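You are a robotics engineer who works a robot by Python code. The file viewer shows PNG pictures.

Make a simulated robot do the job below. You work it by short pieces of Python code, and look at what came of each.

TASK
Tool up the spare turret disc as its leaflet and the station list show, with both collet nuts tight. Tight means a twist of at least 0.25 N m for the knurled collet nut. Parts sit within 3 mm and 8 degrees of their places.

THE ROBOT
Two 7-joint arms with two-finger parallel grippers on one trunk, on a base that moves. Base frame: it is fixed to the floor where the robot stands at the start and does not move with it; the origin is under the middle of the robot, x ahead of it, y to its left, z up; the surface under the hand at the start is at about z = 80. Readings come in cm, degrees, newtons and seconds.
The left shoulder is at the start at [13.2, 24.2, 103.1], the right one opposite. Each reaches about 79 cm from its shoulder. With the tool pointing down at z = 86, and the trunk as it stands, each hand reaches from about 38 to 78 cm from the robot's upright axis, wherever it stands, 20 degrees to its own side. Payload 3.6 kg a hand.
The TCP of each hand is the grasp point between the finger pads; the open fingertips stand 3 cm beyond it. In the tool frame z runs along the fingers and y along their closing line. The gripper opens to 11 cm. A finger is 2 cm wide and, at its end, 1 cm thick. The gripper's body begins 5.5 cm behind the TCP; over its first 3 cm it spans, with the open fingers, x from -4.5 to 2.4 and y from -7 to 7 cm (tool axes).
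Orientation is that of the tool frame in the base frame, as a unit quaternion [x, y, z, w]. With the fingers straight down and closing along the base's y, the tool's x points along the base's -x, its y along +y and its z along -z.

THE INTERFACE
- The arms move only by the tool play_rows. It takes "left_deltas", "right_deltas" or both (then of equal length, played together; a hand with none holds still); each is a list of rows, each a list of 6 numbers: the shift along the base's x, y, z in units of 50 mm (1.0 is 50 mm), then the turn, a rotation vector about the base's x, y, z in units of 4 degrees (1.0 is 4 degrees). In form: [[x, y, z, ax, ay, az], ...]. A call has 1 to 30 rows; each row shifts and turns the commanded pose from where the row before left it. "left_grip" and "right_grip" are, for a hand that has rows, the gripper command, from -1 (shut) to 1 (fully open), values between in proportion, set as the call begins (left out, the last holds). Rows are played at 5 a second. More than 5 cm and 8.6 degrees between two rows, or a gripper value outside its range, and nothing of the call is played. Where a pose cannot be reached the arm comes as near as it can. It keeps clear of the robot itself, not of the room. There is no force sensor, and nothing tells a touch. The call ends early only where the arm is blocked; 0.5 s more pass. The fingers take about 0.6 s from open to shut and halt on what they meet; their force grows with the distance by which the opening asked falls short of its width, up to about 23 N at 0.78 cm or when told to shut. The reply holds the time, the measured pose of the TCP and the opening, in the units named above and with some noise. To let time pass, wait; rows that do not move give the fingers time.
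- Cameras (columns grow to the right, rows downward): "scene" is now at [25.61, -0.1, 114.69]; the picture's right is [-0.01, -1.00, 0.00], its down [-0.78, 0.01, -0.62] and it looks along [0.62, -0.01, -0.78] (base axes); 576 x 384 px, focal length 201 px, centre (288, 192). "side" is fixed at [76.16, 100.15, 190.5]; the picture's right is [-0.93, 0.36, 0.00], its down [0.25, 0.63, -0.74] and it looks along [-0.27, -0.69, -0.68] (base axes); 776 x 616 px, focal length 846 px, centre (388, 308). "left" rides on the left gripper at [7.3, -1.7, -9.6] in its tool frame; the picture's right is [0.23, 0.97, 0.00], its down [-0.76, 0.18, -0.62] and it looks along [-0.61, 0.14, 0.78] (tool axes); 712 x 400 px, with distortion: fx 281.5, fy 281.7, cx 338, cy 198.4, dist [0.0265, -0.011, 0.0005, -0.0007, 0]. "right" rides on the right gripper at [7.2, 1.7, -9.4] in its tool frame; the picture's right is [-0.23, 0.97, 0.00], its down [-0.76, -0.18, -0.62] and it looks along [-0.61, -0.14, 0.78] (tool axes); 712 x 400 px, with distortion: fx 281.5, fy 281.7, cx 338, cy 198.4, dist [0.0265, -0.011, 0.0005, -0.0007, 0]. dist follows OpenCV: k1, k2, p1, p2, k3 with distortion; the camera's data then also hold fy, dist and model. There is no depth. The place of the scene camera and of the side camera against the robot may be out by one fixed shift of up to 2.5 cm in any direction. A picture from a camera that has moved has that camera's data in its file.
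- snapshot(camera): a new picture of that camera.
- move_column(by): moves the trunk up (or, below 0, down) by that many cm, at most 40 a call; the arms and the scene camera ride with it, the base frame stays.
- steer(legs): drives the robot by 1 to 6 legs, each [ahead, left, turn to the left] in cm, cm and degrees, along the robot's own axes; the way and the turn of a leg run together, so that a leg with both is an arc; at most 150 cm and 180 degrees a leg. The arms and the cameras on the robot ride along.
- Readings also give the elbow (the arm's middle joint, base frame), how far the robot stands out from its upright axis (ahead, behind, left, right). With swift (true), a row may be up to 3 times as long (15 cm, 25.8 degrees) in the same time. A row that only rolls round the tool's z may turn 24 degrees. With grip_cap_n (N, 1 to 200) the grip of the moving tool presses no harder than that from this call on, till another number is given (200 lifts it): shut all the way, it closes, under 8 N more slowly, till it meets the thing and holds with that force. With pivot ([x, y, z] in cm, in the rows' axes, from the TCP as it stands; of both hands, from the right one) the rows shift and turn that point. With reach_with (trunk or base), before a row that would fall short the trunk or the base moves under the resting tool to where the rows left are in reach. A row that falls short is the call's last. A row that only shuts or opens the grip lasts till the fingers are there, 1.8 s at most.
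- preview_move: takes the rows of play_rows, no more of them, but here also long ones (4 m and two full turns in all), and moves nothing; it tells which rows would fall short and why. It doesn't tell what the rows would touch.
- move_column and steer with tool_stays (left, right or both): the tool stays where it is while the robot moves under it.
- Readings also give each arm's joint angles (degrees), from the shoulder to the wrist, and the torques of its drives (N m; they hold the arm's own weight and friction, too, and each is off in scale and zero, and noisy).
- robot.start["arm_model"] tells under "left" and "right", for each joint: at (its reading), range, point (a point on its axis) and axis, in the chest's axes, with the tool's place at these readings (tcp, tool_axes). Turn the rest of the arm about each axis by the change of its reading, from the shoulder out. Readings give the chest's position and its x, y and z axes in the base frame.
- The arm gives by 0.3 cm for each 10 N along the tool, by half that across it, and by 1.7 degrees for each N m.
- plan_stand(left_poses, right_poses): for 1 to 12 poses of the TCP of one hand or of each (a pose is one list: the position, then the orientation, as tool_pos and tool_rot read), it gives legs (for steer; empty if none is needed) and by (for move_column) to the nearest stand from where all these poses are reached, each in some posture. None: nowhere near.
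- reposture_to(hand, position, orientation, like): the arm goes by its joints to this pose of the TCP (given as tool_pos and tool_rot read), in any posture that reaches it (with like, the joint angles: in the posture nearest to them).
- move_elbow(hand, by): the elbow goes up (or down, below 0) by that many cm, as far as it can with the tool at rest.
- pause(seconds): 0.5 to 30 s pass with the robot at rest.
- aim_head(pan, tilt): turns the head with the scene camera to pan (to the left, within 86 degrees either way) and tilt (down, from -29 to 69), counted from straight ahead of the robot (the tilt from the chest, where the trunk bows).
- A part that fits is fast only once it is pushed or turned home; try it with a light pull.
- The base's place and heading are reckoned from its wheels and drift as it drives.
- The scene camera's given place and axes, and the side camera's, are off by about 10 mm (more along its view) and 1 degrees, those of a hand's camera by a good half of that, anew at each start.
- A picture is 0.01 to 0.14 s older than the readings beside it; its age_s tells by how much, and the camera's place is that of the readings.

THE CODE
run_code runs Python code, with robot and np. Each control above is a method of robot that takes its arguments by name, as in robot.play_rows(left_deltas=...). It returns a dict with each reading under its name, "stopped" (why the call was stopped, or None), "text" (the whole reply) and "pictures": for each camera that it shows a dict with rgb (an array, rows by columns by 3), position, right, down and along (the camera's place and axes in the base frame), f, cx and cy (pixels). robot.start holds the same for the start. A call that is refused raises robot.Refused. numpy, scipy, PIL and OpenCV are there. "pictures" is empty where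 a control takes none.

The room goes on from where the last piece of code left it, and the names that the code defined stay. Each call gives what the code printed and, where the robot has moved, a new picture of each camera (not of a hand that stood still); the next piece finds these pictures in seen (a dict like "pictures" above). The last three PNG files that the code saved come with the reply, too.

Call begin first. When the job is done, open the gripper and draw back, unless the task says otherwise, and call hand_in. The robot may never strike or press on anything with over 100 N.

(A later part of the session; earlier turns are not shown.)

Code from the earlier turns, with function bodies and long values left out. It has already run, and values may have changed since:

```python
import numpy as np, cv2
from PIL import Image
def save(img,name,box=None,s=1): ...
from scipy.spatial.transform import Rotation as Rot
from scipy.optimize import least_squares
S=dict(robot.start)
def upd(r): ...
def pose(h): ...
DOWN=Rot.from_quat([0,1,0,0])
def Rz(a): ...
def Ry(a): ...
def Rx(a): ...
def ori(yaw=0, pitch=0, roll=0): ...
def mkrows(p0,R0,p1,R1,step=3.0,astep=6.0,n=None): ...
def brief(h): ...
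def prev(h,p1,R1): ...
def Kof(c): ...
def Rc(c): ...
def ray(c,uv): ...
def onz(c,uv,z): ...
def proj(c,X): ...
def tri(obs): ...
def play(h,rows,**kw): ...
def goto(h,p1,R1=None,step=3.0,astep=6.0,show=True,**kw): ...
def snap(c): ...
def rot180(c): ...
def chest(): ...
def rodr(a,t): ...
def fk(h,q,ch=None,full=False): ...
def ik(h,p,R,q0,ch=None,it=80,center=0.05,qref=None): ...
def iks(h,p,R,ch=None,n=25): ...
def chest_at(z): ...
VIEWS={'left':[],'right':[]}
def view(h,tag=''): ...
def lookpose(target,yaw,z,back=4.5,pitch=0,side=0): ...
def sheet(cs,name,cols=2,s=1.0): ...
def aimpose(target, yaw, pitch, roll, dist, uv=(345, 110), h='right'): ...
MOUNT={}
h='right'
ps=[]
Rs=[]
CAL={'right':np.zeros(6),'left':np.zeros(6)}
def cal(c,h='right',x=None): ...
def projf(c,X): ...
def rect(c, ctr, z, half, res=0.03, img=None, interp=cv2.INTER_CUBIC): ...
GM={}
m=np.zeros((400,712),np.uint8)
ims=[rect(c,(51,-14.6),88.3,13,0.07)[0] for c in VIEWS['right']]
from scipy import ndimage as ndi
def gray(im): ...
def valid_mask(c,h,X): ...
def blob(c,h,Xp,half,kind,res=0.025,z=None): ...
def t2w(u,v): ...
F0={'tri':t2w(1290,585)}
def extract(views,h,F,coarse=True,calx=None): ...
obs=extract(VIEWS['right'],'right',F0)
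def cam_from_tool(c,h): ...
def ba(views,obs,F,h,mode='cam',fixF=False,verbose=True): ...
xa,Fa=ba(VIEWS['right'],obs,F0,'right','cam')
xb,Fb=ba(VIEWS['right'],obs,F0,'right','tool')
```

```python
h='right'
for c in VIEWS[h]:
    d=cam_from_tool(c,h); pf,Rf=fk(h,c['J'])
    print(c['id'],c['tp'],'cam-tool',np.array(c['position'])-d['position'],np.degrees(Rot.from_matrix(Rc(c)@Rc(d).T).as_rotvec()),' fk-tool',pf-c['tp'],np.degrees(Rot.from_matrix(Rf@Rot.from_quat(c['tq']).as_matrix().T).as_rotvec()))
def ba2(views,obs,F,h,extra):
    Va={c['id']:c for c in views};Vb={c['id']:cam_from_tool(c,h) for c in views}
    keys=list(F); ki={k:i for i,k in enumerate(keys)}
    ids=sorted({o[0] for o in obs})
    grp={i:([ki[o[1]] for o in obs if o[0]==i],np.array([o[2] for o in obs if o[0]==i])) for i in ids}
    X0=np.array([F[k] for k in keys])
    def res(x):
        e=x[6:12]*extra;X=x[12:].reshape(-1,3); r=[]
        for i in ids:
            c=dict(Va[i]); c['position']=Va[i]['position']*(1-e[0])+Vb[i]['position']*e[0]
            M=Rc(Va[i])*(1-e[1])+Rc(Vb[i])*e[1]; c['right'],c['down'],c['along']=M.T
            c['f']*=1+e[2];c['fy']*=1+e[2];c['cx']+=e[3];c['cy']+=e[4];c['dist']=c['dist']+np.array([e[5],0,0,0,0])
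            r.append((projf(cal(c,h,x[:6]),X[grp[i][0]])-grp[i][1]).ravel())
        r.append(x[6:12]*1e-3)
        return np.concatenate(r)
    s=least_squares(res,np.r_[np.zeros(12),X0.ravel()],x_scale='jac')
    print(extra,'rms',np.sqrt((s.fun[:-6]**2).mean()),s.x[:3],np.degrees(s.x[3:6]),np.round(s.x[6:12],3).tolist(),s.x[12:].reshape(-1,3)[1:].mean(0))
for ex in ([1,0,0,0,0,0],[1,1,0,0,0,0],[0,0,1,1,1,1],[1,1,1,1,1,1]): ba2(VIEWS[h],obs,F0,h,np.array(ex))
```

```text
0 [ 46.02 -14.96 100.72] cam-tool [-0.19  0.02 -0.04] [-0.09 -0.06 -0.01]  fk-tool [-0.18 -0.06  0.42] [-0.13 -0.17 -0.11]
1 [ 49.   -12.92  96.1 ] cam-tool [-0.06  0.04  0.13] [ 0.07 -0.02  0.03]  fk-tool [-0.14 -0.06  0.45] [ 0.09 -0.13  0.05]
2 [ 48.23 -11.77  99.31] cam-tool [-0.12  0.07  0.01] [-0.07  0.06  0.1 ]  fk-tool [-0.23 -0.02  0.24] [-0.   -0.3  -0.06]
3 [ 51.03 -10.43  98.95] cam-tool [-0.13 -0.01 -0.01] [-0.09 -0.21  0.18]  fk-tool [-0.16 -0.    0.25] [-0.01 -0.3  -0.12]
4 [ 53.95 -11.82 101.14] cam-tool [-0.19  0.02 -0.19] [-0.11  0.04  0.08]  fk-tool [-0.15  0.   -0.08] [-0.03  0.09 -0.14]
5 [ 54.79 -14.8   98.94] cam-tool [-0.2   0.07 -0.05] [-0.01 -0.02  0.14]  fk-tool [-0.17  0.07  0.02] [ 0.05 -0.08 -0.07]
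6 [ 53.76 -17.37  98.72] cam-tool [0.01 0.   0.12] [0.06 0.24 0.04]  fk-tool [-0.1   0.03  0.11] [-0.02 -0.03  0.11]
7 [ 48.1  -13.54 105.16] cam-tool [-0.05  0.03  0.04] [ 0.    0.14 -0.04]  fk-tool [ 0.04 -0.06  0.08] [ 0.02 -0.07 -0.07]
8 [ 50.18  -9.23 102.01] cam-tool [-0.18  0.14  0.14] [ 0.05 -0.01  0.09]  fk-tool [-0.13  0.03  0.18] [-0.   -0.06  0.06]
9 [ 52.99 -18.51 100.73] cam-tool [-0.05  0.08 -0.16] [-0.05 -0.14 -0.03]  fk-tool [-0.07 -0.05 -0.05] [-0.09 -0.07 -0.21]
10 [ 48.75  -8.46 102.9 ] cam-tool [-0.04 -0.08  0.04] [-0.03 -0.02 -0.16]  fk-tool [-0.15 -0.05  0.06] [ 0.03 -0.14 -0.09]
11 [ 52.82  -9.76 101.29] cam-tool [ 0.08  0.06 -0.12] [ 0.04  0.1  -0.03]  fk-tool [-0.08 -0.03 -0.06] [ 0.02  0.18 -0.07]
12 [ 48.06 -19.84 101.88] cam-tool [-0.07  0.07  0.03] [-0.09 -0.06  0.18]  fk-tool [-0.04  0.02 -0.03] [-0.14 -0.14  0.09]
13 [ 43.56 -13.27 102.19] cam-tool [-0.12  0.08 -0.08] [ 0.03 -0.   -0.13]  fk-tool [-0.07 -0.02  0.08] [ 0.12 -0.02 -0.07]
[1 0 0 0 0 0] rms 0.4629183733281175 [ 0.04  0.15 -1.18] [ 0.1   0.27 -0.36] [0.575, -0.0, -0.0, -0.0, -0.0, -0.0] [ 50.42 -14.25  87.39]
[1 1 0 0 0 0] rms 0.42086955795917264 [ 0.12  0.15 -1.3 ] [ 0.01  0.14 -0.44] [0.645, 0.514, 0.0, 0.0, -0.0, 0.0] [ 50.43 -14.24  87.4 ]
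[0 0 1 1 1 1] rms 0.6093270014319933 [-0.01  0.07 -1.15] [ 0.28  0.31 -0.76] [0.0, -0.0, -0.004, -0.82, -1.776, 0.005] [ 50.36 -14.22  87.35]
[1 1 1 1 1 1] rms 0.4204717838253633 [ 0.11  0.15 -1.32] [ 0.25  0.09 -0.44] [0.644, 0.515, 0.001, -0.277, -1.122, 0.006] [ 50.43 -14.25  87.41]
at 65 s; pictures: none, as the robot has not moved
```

```python
def blend(c,h):
    if c.get('blended'): return c
    b=cam_from_tool(c,h); d=dict(c); d['raw']=(c['position'],Rc(c))
    d['position']=0.42*np.array(c['position'])+0.58*b['position']
    M=0.5*Rc(c)+0.5*Rc(b); d['right'],d['down'],d['along']=M.T; d['blended']=True
    return d
VIEWS['right']=[blend(c,'right') for c in VIEWS['right']]
CAL['right'],F1=ba(VIEWS['right'],obs,F0,'right','cam',verbose=False)
obs=extract(VIEWS['right'],'right',F1)
CAL['right'],F1=ba(VIEWS['right'],obs,F1,'right','cam')
for k in F1: print(k,F1[k])
def toolcam(h):
    c=dict(VIEWS[h][0]); c['position']=MOUNT[h][0]; c['right'],c['down'],c['along']=MOUNT[h][1].T
    return cal(c,h)
def draw(c,lines,name=None,box=None,s=3,img=None,dots=False):
    im=(c['rgb'] if img is None else img)
    if box is None: box=(0,0,im.shape[1],im.shape[0])
    box=[int(round(b)) for b in box]
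    im=np.array(Image.fromarray(im).crop(box).resize((int((box[2]-box[0])*s),int((box[3]-box[1])*s)),Image.BICUBIC))
    for L,col in lines:
        uv=projf(c,np.array(L,float)); uv=(uv+0.5-np.array(box[:2]))*s-0.5
        if dots or len(uv)==1:
            for u in uv: cv2.circle(im,tuple(np.round(u*16).astype(int)),20,col,-1,cv2.LINE_AA,4)
        else: cv2.polylines(im,[np.round(uv*16).astype(np.int32)],False,col,1,cv2.LINE_AA,4)
    if name: save(im,name)
    return im
tc=toolcam('right'); print(tc['position'])
def fingers(w):
    L=[]
    for sg in(1,-1):
        L.append(([(-1,sg*w/2,-3),(-1,sg*w/2,3),(1,sg*w/2,3),(1,sg*w/2,-3)],(255,0,0)))
        L.append(([(1,sg*w/2,3),(1,sg*(w/2+1),3),(1,sg*(w/2+1),1)],(255,255,0)))
    return L
draw(tc,fingers(11),'a.png',(130,100,580,290),3.5,img=VIEWS['right'][5]['rgb'])
```

```text
cam rms 0.42693585634779585 cal [ 0.1   0.15 -1.3 ] [ 0.02  0.2  -0.5 ]
   0 16 [-0.02  0.42] [0.18 0.31]
   1 10 [0.05 0.32] [0.18 0.17]
   2 14 [-0.61 -0.39] [0.36 0.16]
   3 13 [-0.21 -0.71] [0.07 0.18]
   4 15 [ 0.17 -0.33] [0.11 0.14]
   5 15 [0.04 0.39] [0.21 0.23]
   6 14 [-0.03  0.09] [0.11 0.3 ]
   7 15 [ 0.24 -0.74] [0.12 0.14]
   8 13 [-0.04  0.1 ] [0.11 0.17]
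   9 14 [0.22 0.57] [0.07 0.07]
   10 14 [-0.47  0.02] [0.08 0.12]
   11 13 [ 0.07 -0.63] [0.17 0.22]
   12 15 [0.06 0.03] [0.24 0.21]
   13 14 [0.29 0.86] [0.14 0.23]
tri [ 49.18 -14.06  87.94]
h1 [ 41.44 -12.95  87.37]
h2 [ 43.15 -19.69  87.33]
h3 [ 49.12 -23.22  87.37]
h4 [ 55.87 -21.52  87.37]
h5 [ 59.41 -15.53  87.36]
h6 [57.71 -8.8  87.36]
h7 [51.69 -5.24 87.39]
h8 [44.97 -6.99 87.41]
d1 [ 44.76 -13.43  87.44]
d2 [ 45.87 -17.62  87.43]
d3 [ 49.6  -19.88  87.43]
d4 [ 53.79 -18.82  87.42]
d5 [ 56.05 -15.02  87.47]
d6 [ 54.93 -10.81  87.44]
d7 [51.41 -8.68 87.45]
d8 [47.04 -9.7  87.44]
[  7.85   1.87 -10.55]
at 65 s; pictures: a.png
```

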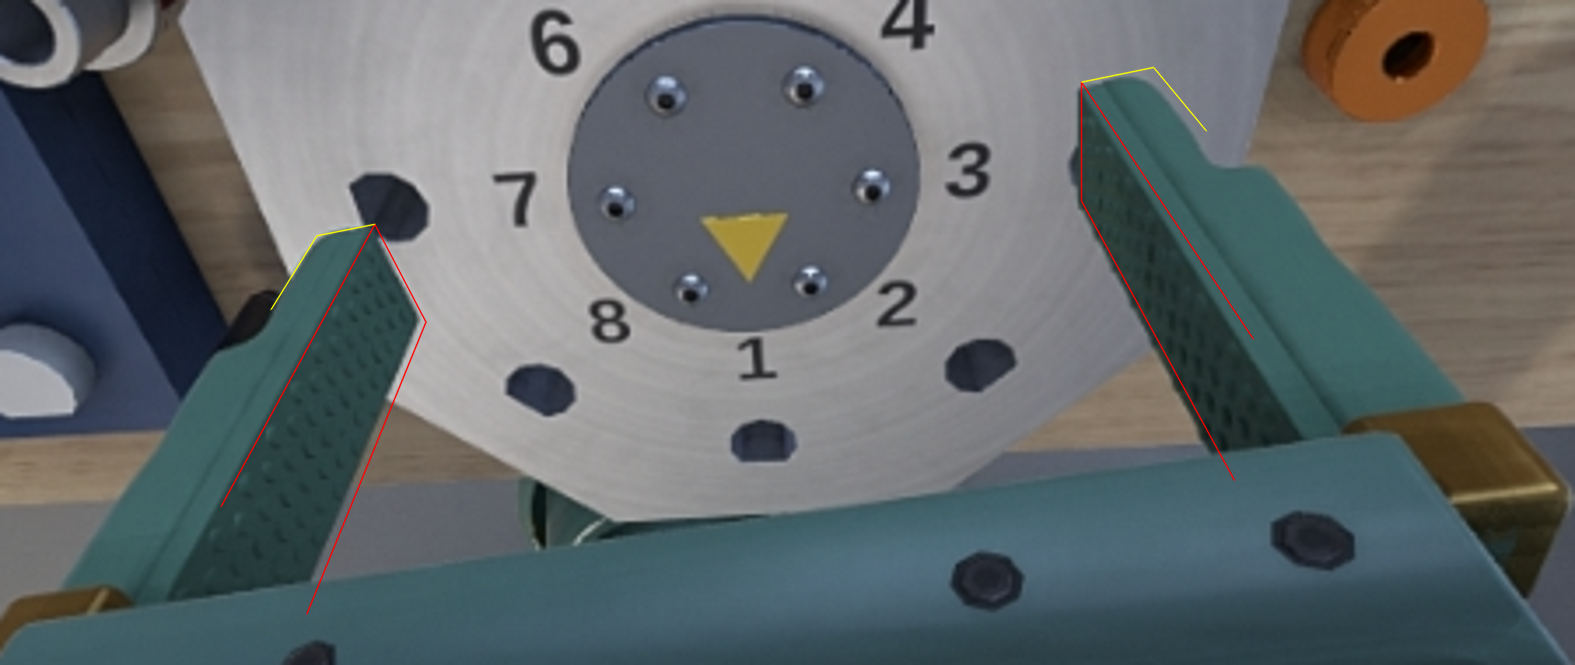

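```python
Hs=np.array([F1['h%d'%k] for k in range(1,9)])
def discres(x):
    a=np.radians(x[2]+45*np.arange(8)); return (np.c_[x[0]+x[3]*np.cos(a),x[1]+x[3]*np.sin(a)]-Hs[:,:2]).ravel()
s=least_squares(discres,[50.4,-14.2,172,9.1]); print(np.round(s.x,3).tolist(),s.fun)
DC=s.x[:2].copy();DA=s.x[2];RH=s.x[3];ZD=87.40
def stang(k): return DA+45*(k-1)     # outward direction of station k
FD={}
for k in range(1,9):
    a=np.radians(stang(k)); FD['h%d'%k]=np.array([DC[0]+RH*np.cos(a),DC[1]+RH*np.sin(a),ZD]); FD['d%d'%k]=np.r_[F1['d%d'%k][:2],ZD+0.02]
FD['tri']=F1['tri']
def pnp(c,ob,F,w=1.0):
    X=np.array([F[o[1]] for o in ob]);U=np.array([o[2] for o in ob])
    def res(x): return np.r_[(projf(cal(c,x=x),X)-U).ravel()/0.2,x[:3]/0.08*w,x[3:]/0.002*w]
    s=least_squares(res,np.zeros(6),loss='soft_l1',f_scale=2)
    return cal(c,x=s.x),s.x,np.sqrt(((s.fun[:-6]*0.2)**2).mean())
acc=[]
for c0 in VIEWS['right']:
    ob=[o for o in obs if o[0]==c0['id']]
    c,x,e=pnp(cal(c0),ob,FD); print(c0['id'],x[:3],np.degrees(x[3:]),round(e,2))
    for o in ob:
        if o[1][0]=='h' and np.linalg.norm(c['position']-FD[o[1]])<24:
            k=int(o[1][1]);a=np.radians(stang(k));er=np.array([np.cos(a),np.sin(a),0]);et=np.array([-np.sin(a),np.cos(a),0])
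            g=np.arange(-150,151)*0.01
            X=FD[o[1]]-g[:,None,None]*er-g[None,:,None]*et
            uv=projf(c,X).astype(np.float32); im=gray(cv2.remap(c['rgb'],uv[...,0],uv[...,1],cv2.INTER_CUBIC)); acc.append(im/np.median(im[:20]))
m=np.mean(acc,0); print(len(acc))
out=np.repeat(np.clip(m*200,0,255).astype(np.uint8)[...,None],3,2); out=cv2.resize(out,None,fx=3,fy=3)
for t in range(-15,16,1):
    p_=int(451+t*30); cv2.line(out,(p_,0),(p_,20 if t%5 else 40),(255,0,0)); cv2.line(out,(0,p_),(20 if t%5 else 40,p_),(255,0,0))
save(out,'a.png')
th=(m[140:160,140:160].mean()+1)/2
for a in range(0,360,15):
    rr=np.arange(0,140,0.2);v=ndi.map_coordinates(m,[150-rr*np.cos(np.radians(a)),150-rr*np.sin(np.radians(a))],order=1); print(a,round(rr[np.argmax(v>th)]*0.01,3),end='; ')
```

```text
[50.422, -14.241, 171.842, 9.082] [-0.01 -0.    0.    0.    0.01 -0.01 -0.01  0.01  0.   -0.   -0.02  0.01  0.02 -0.01  0.    0.01]
0 [ 0.03 -0.01 -0.12] [-0.16 -0.07 -0.01] 0.1
1 [ 0.01  0.04 -0.07] [ 0.01 -0.01 -0.03] 0.08
2 [-0.02 -0.11  0.08] [-0.13 -0.06 -0.03] 0.12
3 [-0.01 -0.1  -0.02] [-0.09 -0.01 -0.04] 0.11
4 [ 0.03 -0.08 -0.01] [-0.09 -0.02 -0.02] 0.15
5 [ 0.01 -0.04  0.05] [-0.15  0.   -0.07] 0.13
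6 [ 0.03 -0.02 -0.04] [-0.07 -0.06 -0.11] 0.14
7 [ 0.03 -0.06  0.02] [ 0.04  0.   -0.04] 0.09
8 [ 0.01 -0.05 -0.04] [-0.13 -0.02 -0.03] 0.16
9 [ 0.03  0.02 -0.02] [-0.08 -0.03 -0.  ] 0.1
10 [ 0.   -0.06 -0.04] [-0.13 -0.08 -0.06] 0.14
11 [ 0.06 -0.05 -0.08] [-0.02 -0.09 -0.1 ] 0.13
12 [ 0.02 -0.11  0.04] [-0.2  -0.02 -0.03] 0.14
13 [ 0.05 -0.02 -0.1 ] [-0.27 -0.04 -0.01] 0.16
13
0 0.828; 15 0.854; 30 0.958; 45 1.06; 60 1.032; 75 1.046; 90 0.99; 105 1.006; 120 0.964; 135 0.954; 150 0.956; 165 0.938; 180 0.972; 195 0.938; 210 0.96; 225 0.966; 240 0.972; 255 1.008; 270 0.994; 285 1.05; 300 1.034; 315 1.064; 330 0.958; 345 0.86;
at 65 s; pictures: a.png
```

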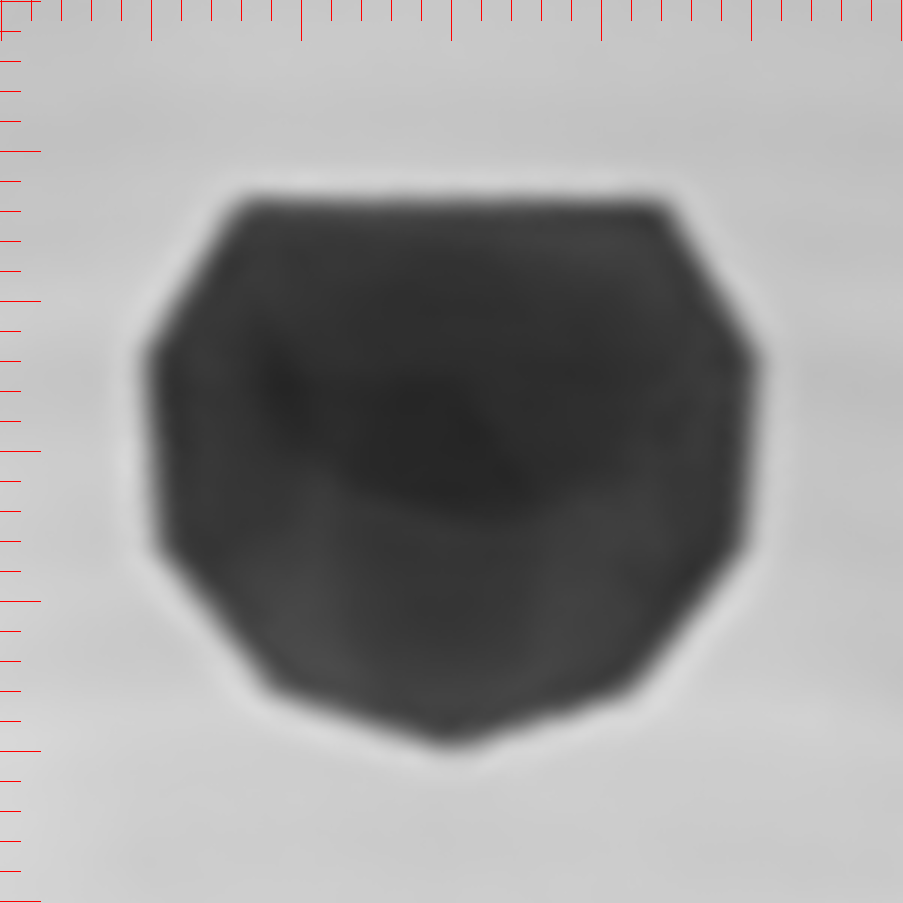

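```python
RS=9.14
def station(k):
    a=np.radians(stang(k)); return np.array([DC[0]+RS*np.cos(a),DC[1]+RS*np.sin(a),ZD])
def settle(t=0.5): return upd(robot.pause(seconds=t))
def look(h,tag='',wait=True):
    if wait: settle()
    c=blend(view(h,tag),h); VIEWS[h][-1]=c
    return cal(c,h)
def safe_goto(h,p,R,**kw):
    t=prev(h,p,R)
    if not t.startswith('every'):
        print('NOT MOVED',np.round(p,1),t[:330]); return False
    goto(h,p,R,**kw); return True
SV=[]
for pp,o in (([46,4,98],ori(0,0)),([47,14,98],ori(0,-5)),([58,2,97],ori(0,0)),([56,6,98],ori(-70,0)),([47,10,98],ori(-90,0)),([52,8,98],ori(-170,0))):
    if safe_goto('right',pp,o): SV.append(look('right','left area'))
print([c['id'] for c in SV])
sheet(SV[:4],'a.png'); sheet(SV[4:],'b.png')
```

```text
right t 67.3 pos [46.13  4.01 97.89] ypr [-0.2 -0.1 -0.2] w 10.99 J [119.2, 5.2, -98.8, 90.5, -104.0, 99.9, -127.5] stop None
right t 69.1 pos [46.93 14.12 98.23] ypr [ 0.2 -5.2  0.1] w 10.99 J [117.8, -16.0, -99.5, 60.2, -98.7, 105.3, -139.6] stop None
right t 71.2 pos [57.93  1.9  96.92] ypr [-0.2 -0.2 -0.3] w 10.99 J [117.5, -0.6, -105.2, 60.3, -101.4, 102.1, -153.5] stop None
right t 74.5 pos [56.03  6.15 98.05] ypr [-70.    0.5   0.1] w 10.99 J [117.5, -6.2, -101.9, 57.9, -104.2, 105.2, -81.3] stop None
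right t 76.3 pos [46.76 10.09 98.1 ] ypr [-90.6   0.2   0.1] w 10.99 J [116.9, -6.1, -95.0, 76.6, -108.4, 105.6, -41.0] stop None
right t 80.0 pos [52.26  8.09 97.89] ypr [-169.9   -0.2    0. ] w 10.99 J [112.8, -5.2, -91.9, 66.5, -116.2, 111.2, 25.3] stop None
[14, 15, 16, 17, 18, 19]
at 81 s; pictures: scene, right, side, a.png, b.png
```

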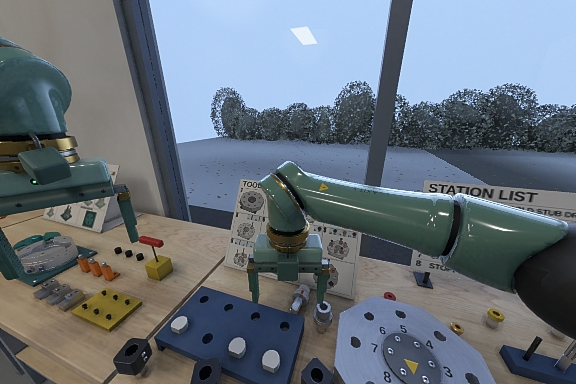

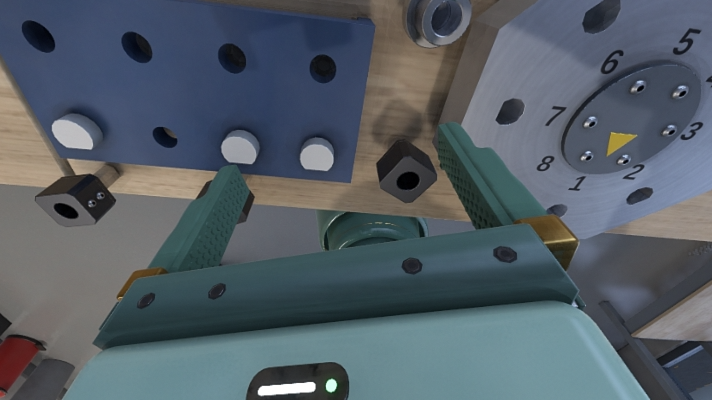

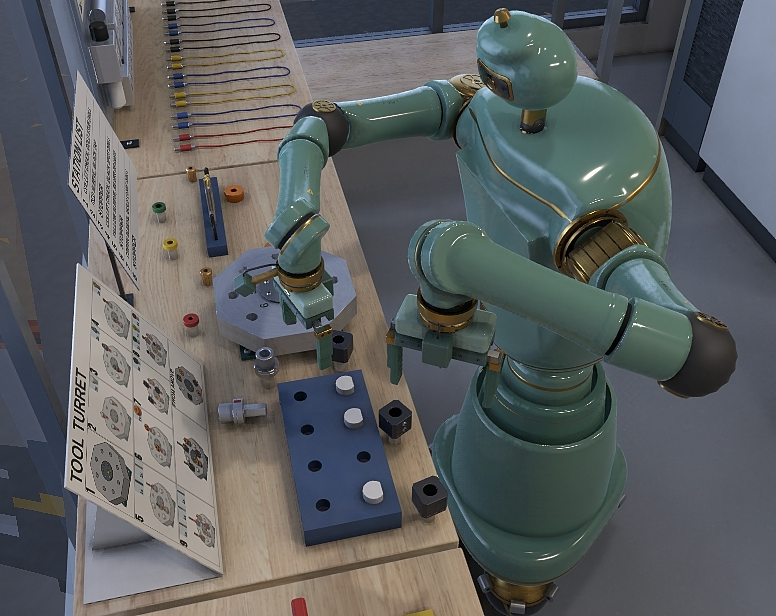

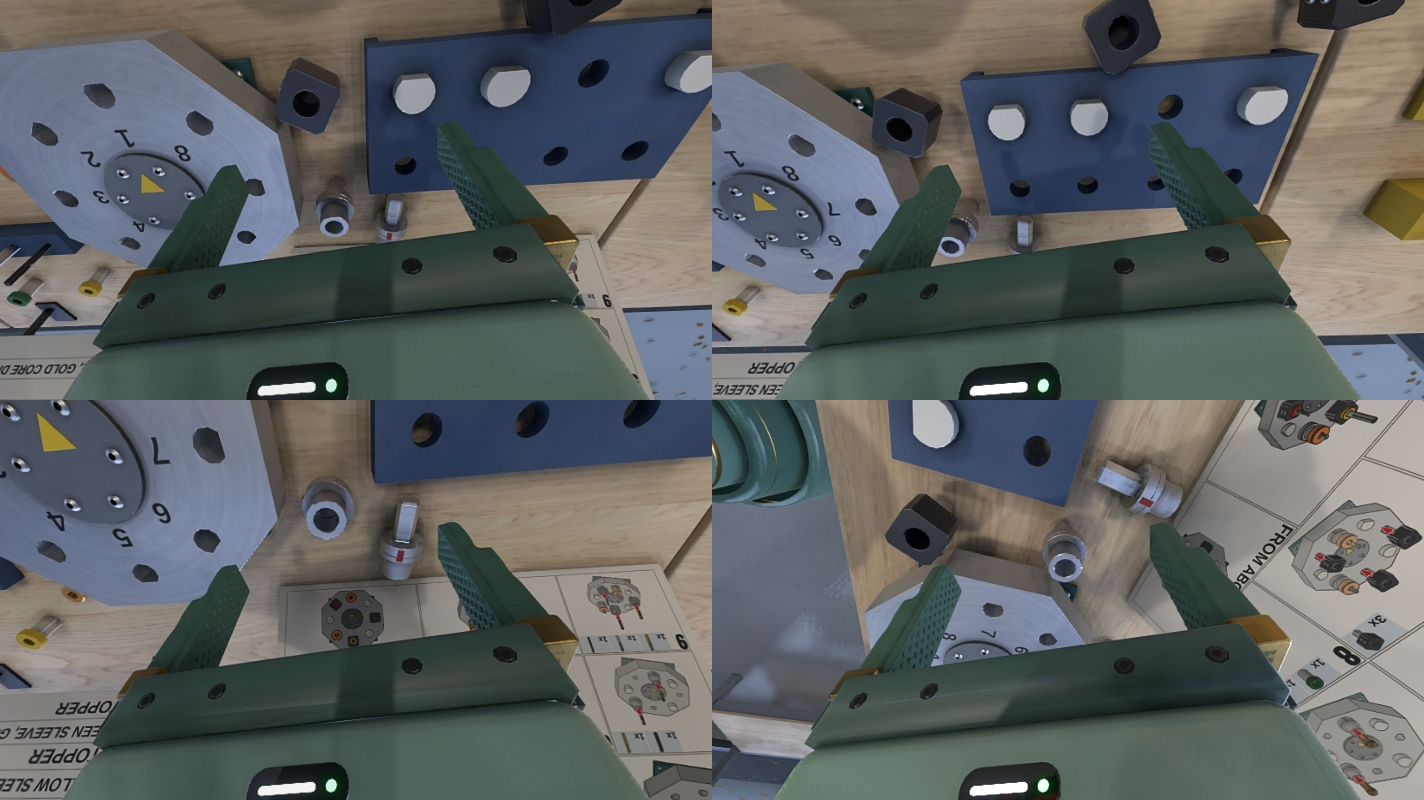

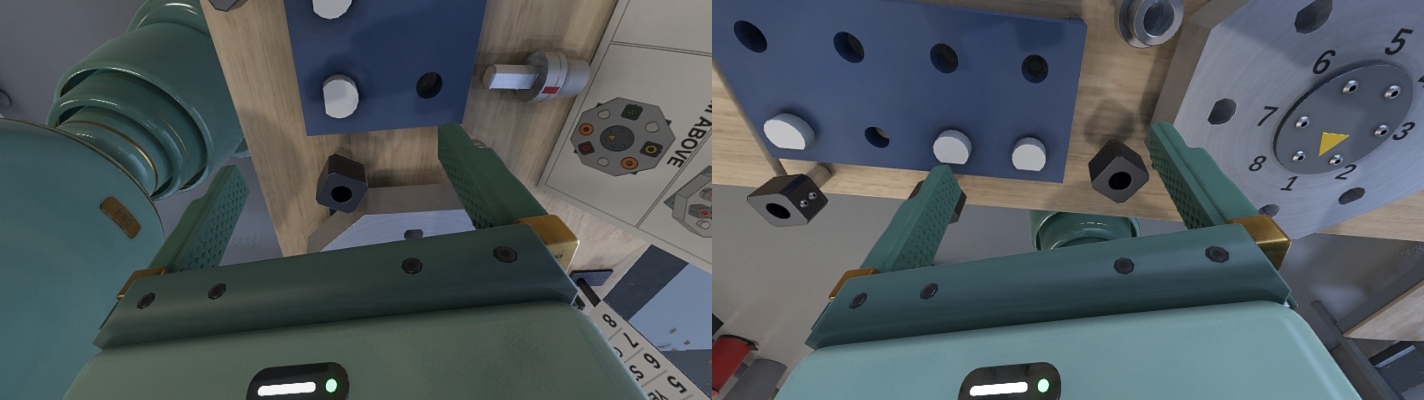

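```python
def V(i,h='right'): return cal(VIEWS[h][i],h)
def crop(c,X,half=45,s=5,lines=[]):
    u=projf(c,np.array(X,float)); return draw(c,lines,None,(u[0]-half,u[1]-half,u[0]+half,u[1]+half),s)[:2*half*s,:2*half*s]
pts=dict(
 s1=[(14,(415,94)),(15,(1007-712,122)),(18,(340,99)),(19,(317,157))],
 s2=[(14,(509,88)),(15,(1089-712,117)),(19,(239,150))],
 s3=[(15,(1265-712,105)),(19,(73,132))],
 b1=[(14,(306,103)),(15,(899-712,129)),(17,(915-712,139)),(18,(342,194)),(19,(408,181))],
 ch=[(14,(333,222)),(16,(326,120)),(17,(1066-712,167)),(19,(445,17))],
 rk=[(14,(404,165)),(15,(1019-712,188)),(16,(426,30)),(17,(1037-712,50)),(18,(429,85)),(19,(322,68))],
 red=[(16,(400,156)),(17,(1147-712,103)),(18,(551,90))],
)
OBJ={}
for k,o in pts.items():
    X,e=tri([(V(i),uv) for i,uv in o]); OBJ[k]=X; print(k,X,np.round(e,2))
sheet([crop(V(i),OBJ['red']+[-1,0,-1],65,4) for i in(16,17,18)]+[crop(V(i),OBJ['ch']+[0,0,-2],65,4) for i in(16,17,5)],'a.png',3)
sheet([crop(V(i),OBJ['b1']+[0,0,-2],65,4) for i in(14,1,17)]+[crop(V(i),OBJ['s1'],65,4) for i in(14,18,19)],'b.png',3)
```

```text
s1 [46.99 10.15 85.38] [0.04 0.06 0.07 0.05]
s2 [48.04 17.23 85.51] [0.12 0.14 0.05]
s3 [50.12 31.61 85.  ] [0.01 0.01]
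b1 [45.23  1.78 87.15] [0.03 0.03 0.02 0.05 0.07]
ch [57.99  0.89 87.14] [0.23 0.24 0.16 0.18]
rk [54.45  9.08 84.03] [0.13 0.12 0.13 0.09 0.05 0.13]
red [64.31  6.38 84.3 ] [0.03 0.08 0.07]
at 81 s; pictures: a.png, b.png
```

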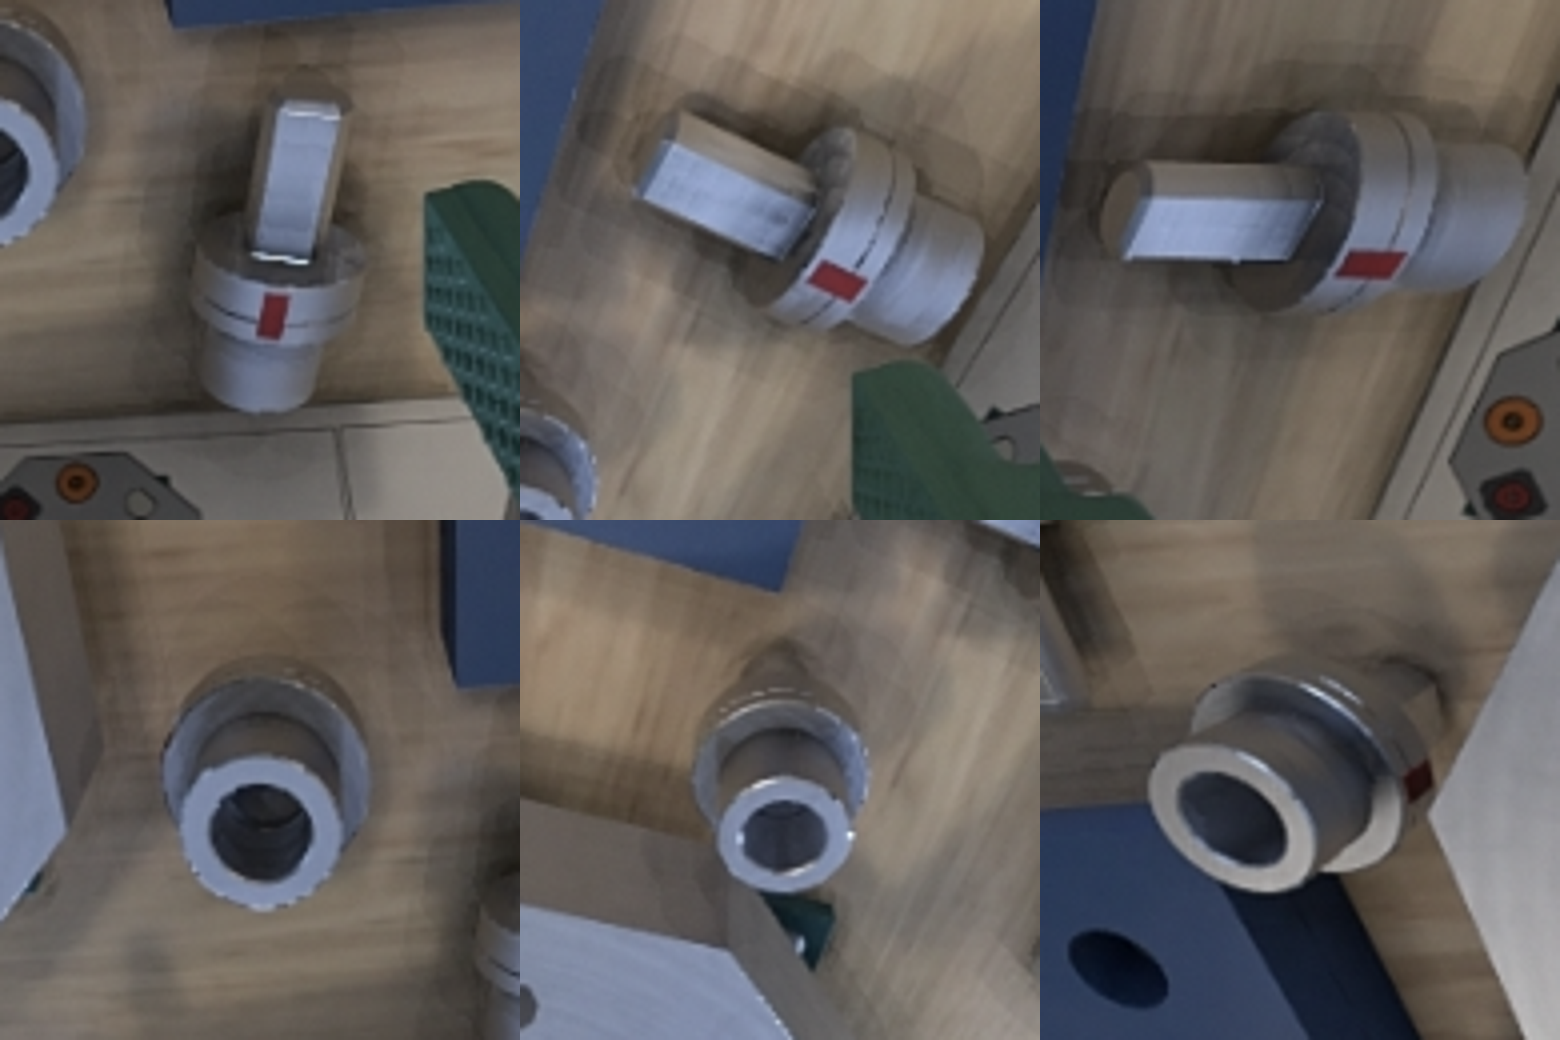

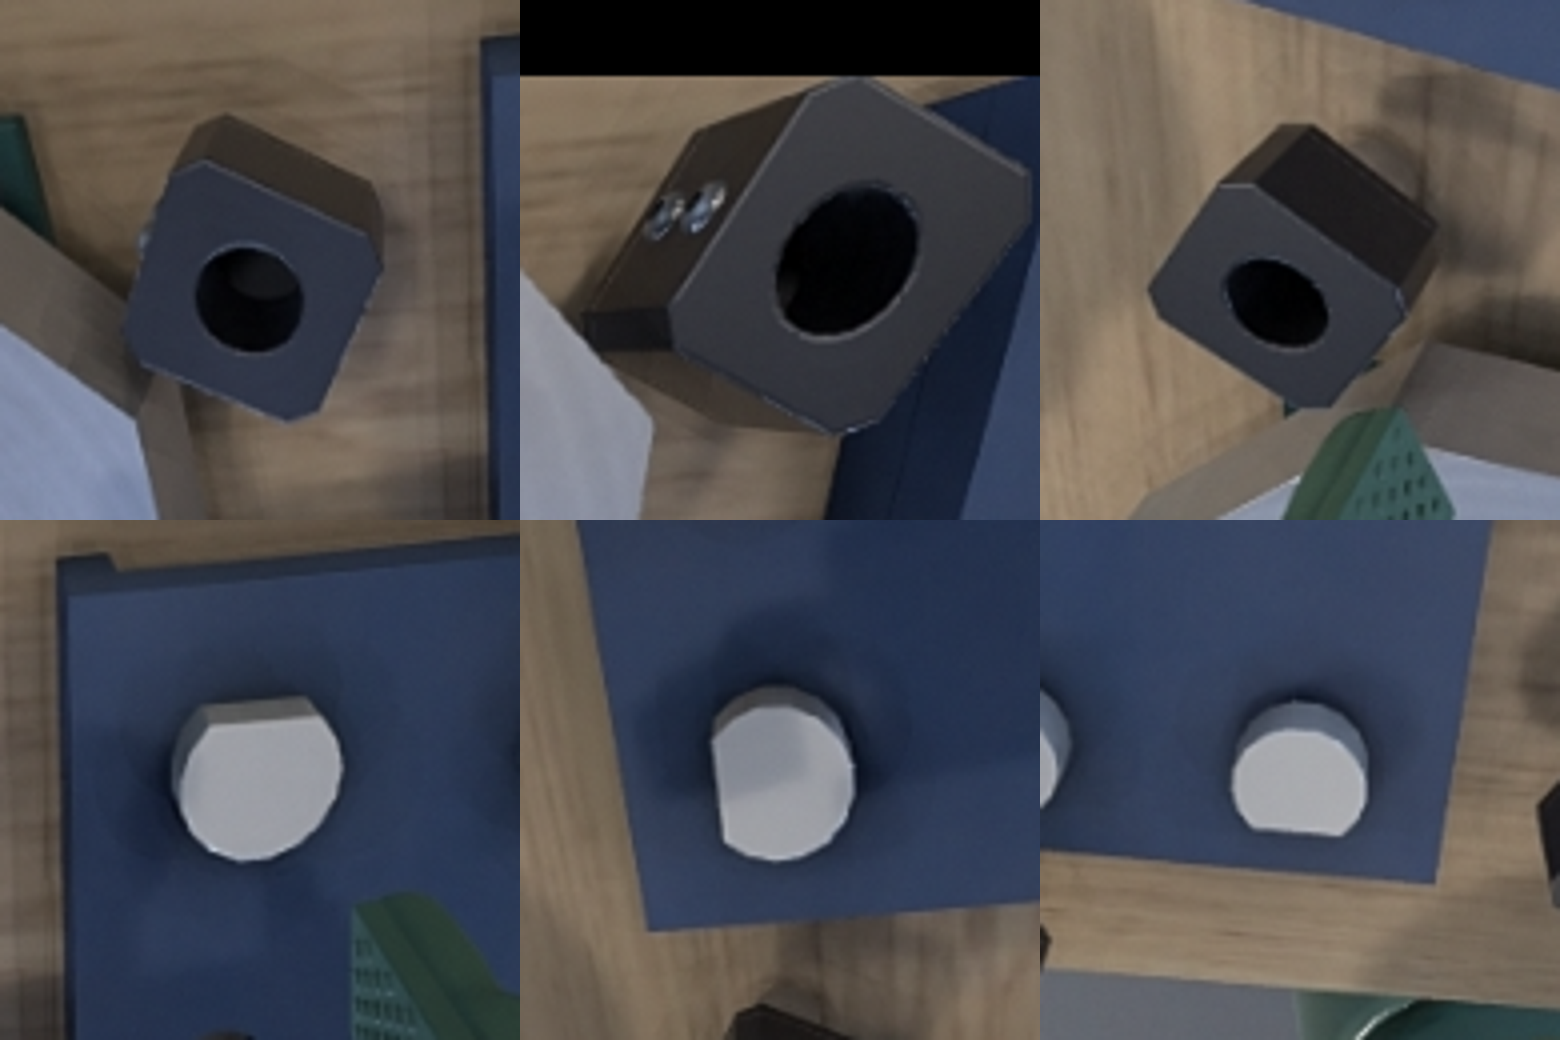

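```python
BODY={'right':np.array([(60,400),(90,340),(114,290),(132,264),(226,258),(474,222),(530,214),(562,208),(586,240),(580,280),(600,310),(660,400)])}
def gmask(h,w):
    m=np.zeros((400,712),np.uint8); cv2.fillPoly(m,[BODY[h]],255); tc=toolcam(h)
    for sg in(1,-1):
        for (z0,z1,t) in((0.8,3.05,1.05),(-5.5,1.1,1.75)):
            Pp=np.array([(x,sg*y,z) for x in(-1.05,1.05) for y in(w/2-0.03,w/2+t) for z in(z0,z1)])
            cv2.fillConvexPoly(m,cv2.convexHull(np.round(projf(tc,Pp)).astype(np.int32)),255)
    return cv2.dilate(m,np.ones((3,3),np.uint8))
def circ(c,r,n=48,a0=0,a1=360,R=None):
    a=np.radians(np.linspace(a0,a1,n)); P_=np.c_[r*np.cos(a),r*np.sin(a),0*a]
    return (P_ if R is None else R.apply(P_))+np.array(c)
def seg(a,b,n=12,trim=0.08):
    t=np.linspace(trim,1-trim,n)[:,None]; return np.array(a)*(1-t)+np.array(b)*t
def fitmodel(cams,model,x0,free,rngs=(5,3,2,1.5),h='right',prior=None,mask=True,minG=6,verbose=True):
    x=np.array(x0,float); free=list(free)
    imgs=[cv2.GaussianBlur(c['rgb'].astype(np.float32),(0,0),0.6) for c in cams]
    masks=[(gmask(c.get('hand',h),c['w']) if (mask and 'w' in c) else np.zeros(c['rgb'].shape[:2],np.uint8)) for c in cams]
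    for rng in rngs:
        data=[]
        for c,im,mk in zip(cams,imgs,masks):
            Ls=model(x,c); U=[];N=[]
            for L in Ls:
                u=projf(c,L); t=np.gradient(u,axis=0); t/=np.linalg.norm(t,axis=1)[:,None]+1e-9
                U.append(u);N.append(np.c_[-t[:,1],t[:,0]])
            U=np.vstack(U);N=np.vstack(N)
            ts=np.arange(-rng-0.5,rng+0.51,0.125)
            Q=(U[:,None,:]+ts[None,:,None]*N[:,None,:]).astype(np.float32)
            pr=cv2.remap(im,Q[...,0],Q[...,1],cv2.INTER_CUBIC)
            G=np.linalg.norm(pr[:,8:]-pr[:,:-8],axis=2); tt=ts[4:-4]
            j=np.argmax(G*np.exp(-0.5*(tt/(rng*1.1))**2),1)
            # climb to the local maximum
            for _ in range(6):
                i_=np.arange(len(j)); up=G[i_,np.minimum(j+1,len(tt)-1)]>G[i_,j]; dn=G[i_,np.maximum(j-1,0)]>G[i_,j]; j=j+up*1-(dn&~up)*1
            g=G[np.arange(len(j)),j]; T_=U+tt[j][:,None]*N
            Hh,Ww=mk.shape
            ok=(g>minG)&(j>0)&(j<len(tt)-1)&(T_[:,0]>2)&(T_[:,0]<Ww-3)&(T_[:,1]>2)&(T_[:,1]<Hh-3)
            ok&=mk[np.clip(T_[:,1].round().astype(int),0,Hh-1),np.clip(T_[:,0].round().astype(int),0,Ww-1)]==0
            data.append((T_,N,ok,np.clip(g/30,0.3,1)))
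        def res(y):
            xx=x.copy();xx[free]=y;r=[]
            for c,(T_,N,ok,w) in zip(cams,data):
                u=projf(c,np.vstack(model(xx,c))); r.append((((u-T_)*N).sum(1)*w)[ok])
            if prior is not None: r.append(prior(xx))
            return np.concatenate(r)
        s=least_squares(res,x[free],loss='cauchy',f_scale=0.15*rng+0.1,x_scale='jac')
        x[free]=s.x
    if verbose: print('fit',np.round(x,3).tolist(),'n',[int(d[2].sum()) for d in data],'mad',round(float(np.median(np.abs(s.fun))),3))
    return x
def showfit(cams,model,x,X,name,half=45,s=5,cols=3):
    sheet([crop(c,X,half,s,[(L,(255,0,0)) for L in model(x,c)]) for c in cams],name,cols)
def m_stop(x,c):  # x,y,z,ang(flat direction),R,flat
    a=np.degrees(np.arccos(x[5]/x[4])); C=circ(x[:3],x[4],40,x[3]+a,x[3]+360-a)
    return [C,seg(C[-1],C[0],16)]
def m_circ(x,c): return [circ(x[:3],x[3])]
def m_ring(x,c): return [circ(x[:3],x[3]),circ(x[:3],x[4],32)]
def m_block(x,c): # x,y,z,ang,a(half along ang),b,bore r
    R=Rz(x[3]);a,b=x[4],x[5];k=0.4
    E=[((a,-b+k),(a,b-k)),((a-k,b),(-a+k,b)),((-a,b-k),(-a,-b+k)),((-a+k,-b),(a-k,-b))]
    return [seg(R.apply([*p,0])+x[:3],R.apply([*q,0])+x[:3],14) for p,q in E]+[circ(x[:3],x[6],32)]
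cs=[V(i) for i in(14,15,18,19)]
xs1=fitmodel(cs,m_stop,[47,10.15,85.4,172,1.5,1.1],range(6))
showfit(cs,m_stop,xs1,xs1[:3],'a.png',35,5,4)
cs=[V(i) for i in(14,15,19)]
xs2=fitmodel(cs,m_stop,[48,17.2,85.4,172,*xs1[4:]],range(6))
xs3=fitmodel(cs[1:],m_stop,[50.1,31.3,85.4,172,*xs1[4:]],range(4))
cs=[V(i) for i in(14,15,17,18,19,1,0,4)]
xb1=fitmodel(cs,m_block,[45.23,1.78,87.15,-125,1.9,1.9,0.95],range(7))
showfit(cs,m_block,xb1,xb1[:3],'b.png',45,4,4)
cs=[V(i) for i in(14,16,17,5,7,2,13,12)]
xc1=fitmodel(cs,m_ring,[58,0.9,87.15,1.45,0.9],range(5))
showfit(cs,m_ring,xc1,xc1[:3],'c.png',45,4,4)
xr=fitmodel([V(i) for i in(14,15,16,17,18,19)],m_circ,[54.45,9.08,84.03,1.05],range(4))
```

```text
code26:53: RuntimeWarning: invalid value encountered in arccos
  a=np.degrees(np.arccos(x[5]/x[4])); C=circ(x[:3],x[4],40,x[3]+a,x[3]+360-a)
fit [46.917, 10.126, 85.582, 171.434, 1.56, 1.171] n [56, 56, 56, 55] mad 0.351
fit [47.955, 17.163, 85.629, 172.401, 1.565, 1.165] n [56, 56, 48] mad 0.325
fit [49.965, 31.354, 85.529, 172.126, 1.56, 1.171] n [56, 56] mad 0.122
fit [45.324, 1.691, 87.007, -126.854, 2.069, 2.078, 1.016] n [88, 86, 85, 71, 44, 85, 85, 87] mad 0.333
fit [58.014, 0.912, 87.541, 1.478, 0.931] n [80, 73, 80, 80, 80, 16, 80, 71] mad 0.299
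fit [54.391, 9.063, 84.15, 1.068] n [48, 48, 17, 43, 48, 46] mad 0.317
at 81 s; pictures: a.png, b.png, c.png
```

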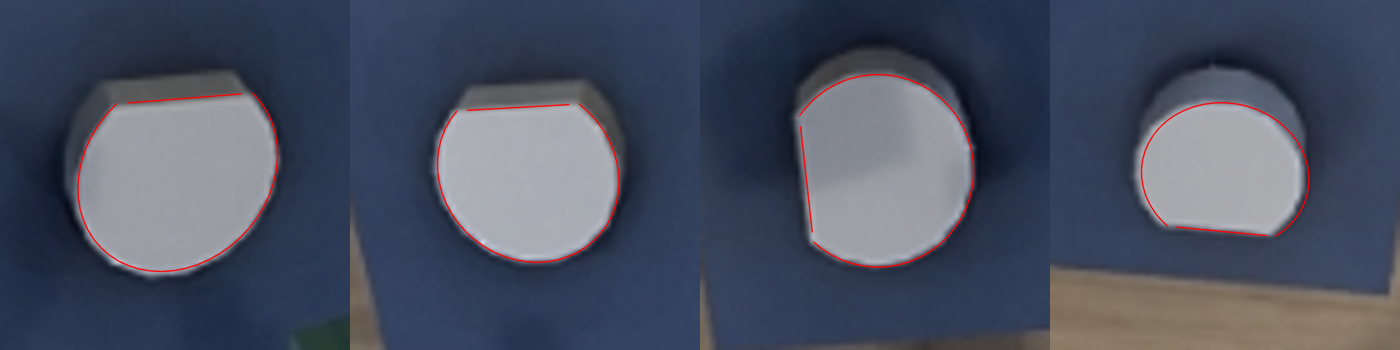

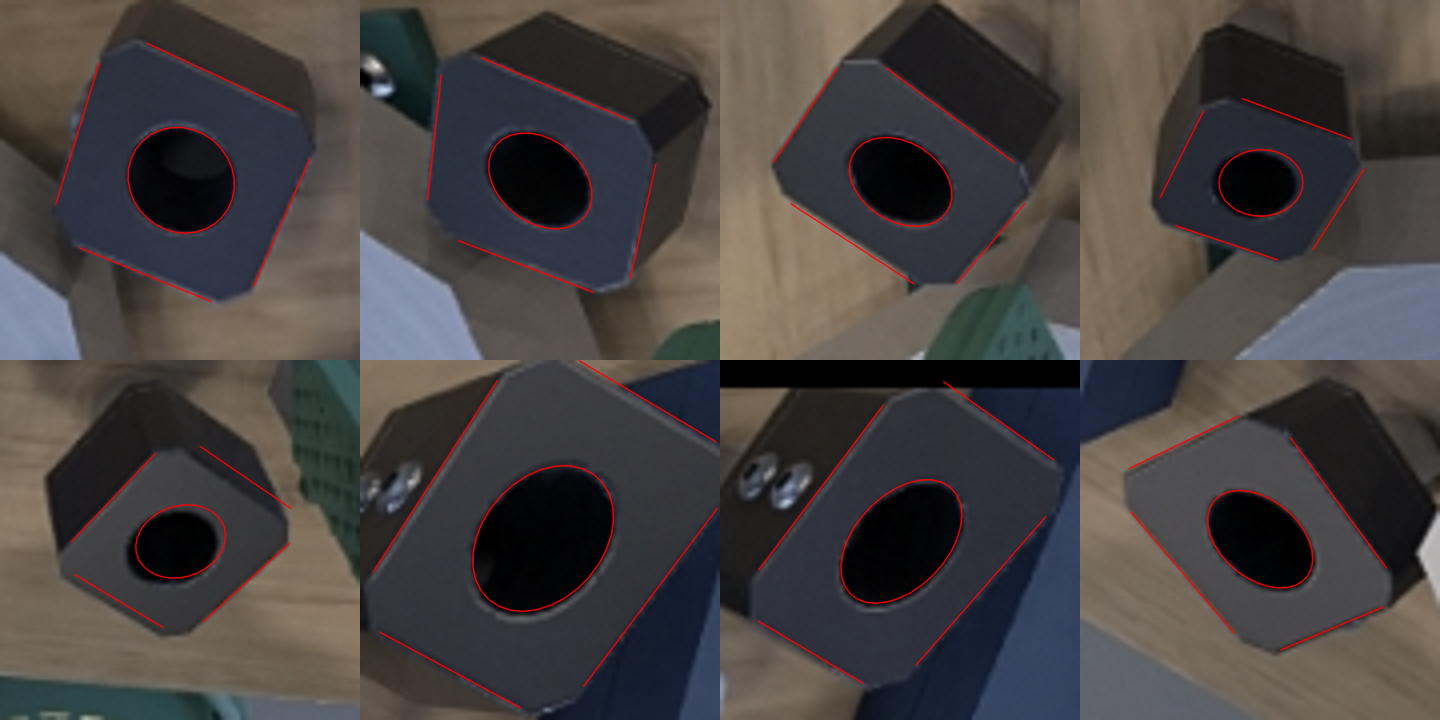

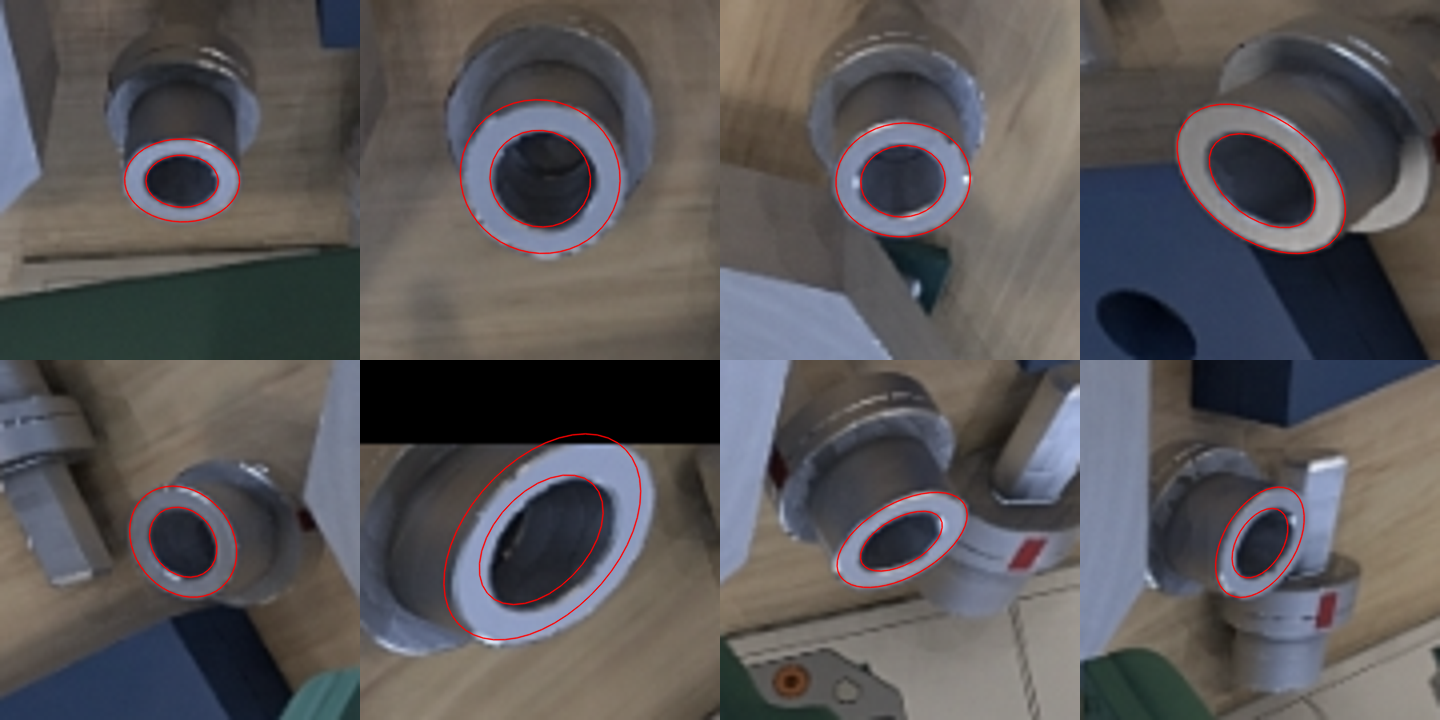

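```python
def gval(w): return float(np.clip(w/5.5-1,-1,1))
def toolpose_from_cam(c,h):
    tc=toolcam(h); R=Rc(c)@Rc(tc).T; return np.array(c['position'])-R@tc['position'],Rot.from_matrix(R)
def in_tool(c,h='right'):
    d=dict(c); tc=toolcam(h)
    for k in('position','right','down','along'): d[k]=tc[k]
    return d
def rel(h,d=(0,0,0),rv=(0,0,0),step=2.0,astep=6.0,n=None,**kw):
    d=np.array(d,float);rv=np.array(rv,float)
    if n is None: n=int(max(1,np.ceil(np.linalg.norm(d)/step),np.ceil(np.linalg.norm(rv)/astep)))
    return play(h,[list(d/n/5)+list(rv/n/4)]*n,**kw)
def grip(h,w,cap=None):
    kw={} if cap is None else dict(grip_cap_n=cap)
    r=play(h,[[0]*6],grip=gval(w),**kw); settle(); return S[h+'_width']
def ypr(R):
    e=(R*DOWN.inv()).as_euler('ZYX',degrees=True); return np.array([e[0],-e[1],e[2]])
def fine(h,p,R,tag='',tol=0.06,atol=0.2,n=2):
    # bring the blended tool pose to p,R; returns last picture
    for i in range(n+1):
        c=look(h,tag); pe,Re=toolpose_from_cam(c,h)
        d=np.array(p)-pe; rv=np.degrees((R*Re.inv()).as_rotvec())
        if i==n or (np.linalg.norm(d)<tol and np.linalg.norm(rv)<atol): break
        rel(h,d,rv)
    print('fine',pe,ypr(Re),'err',d,rv)
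    return c
ZR=84.12
fl=Rz(xs1[3]).apply([1,0,0])
pick1=np.r_[xs1[:2],0]-fl*0.2
o=ori(xs1[3]+90-360)
safe_goto('right',pick1+[0,0,ZR+3+4],o,grip=gval(5))
c=fine('right',pick1+[0,0,ZR+3+3],o)
x=fitmodel([c],m_stop,xs1,[0,1,3])
showfit([c],m_stop,x,x[:3],'a.png',70,6,1)
```

```text
right t 83.3 pos [47.29 10.15 90.9 ] ypr [-98.4   0.2   0.3] w 4.97 J [109.6, -6.5, -99.2, 77.4, -111.9, 98.5, -29.0] stop None
fine [47.   10.08 90.12] [-98.4   -0.03  -0.37] err [0.11 0.02 0.  ] [-0.09 -0.36 -0.16]
fit [46.942, 10.146, 85.582, 172.306, 1.56, 1.171] n [55] mad 0.121
at 86 s; pictures: scene, right, side, a.png
```

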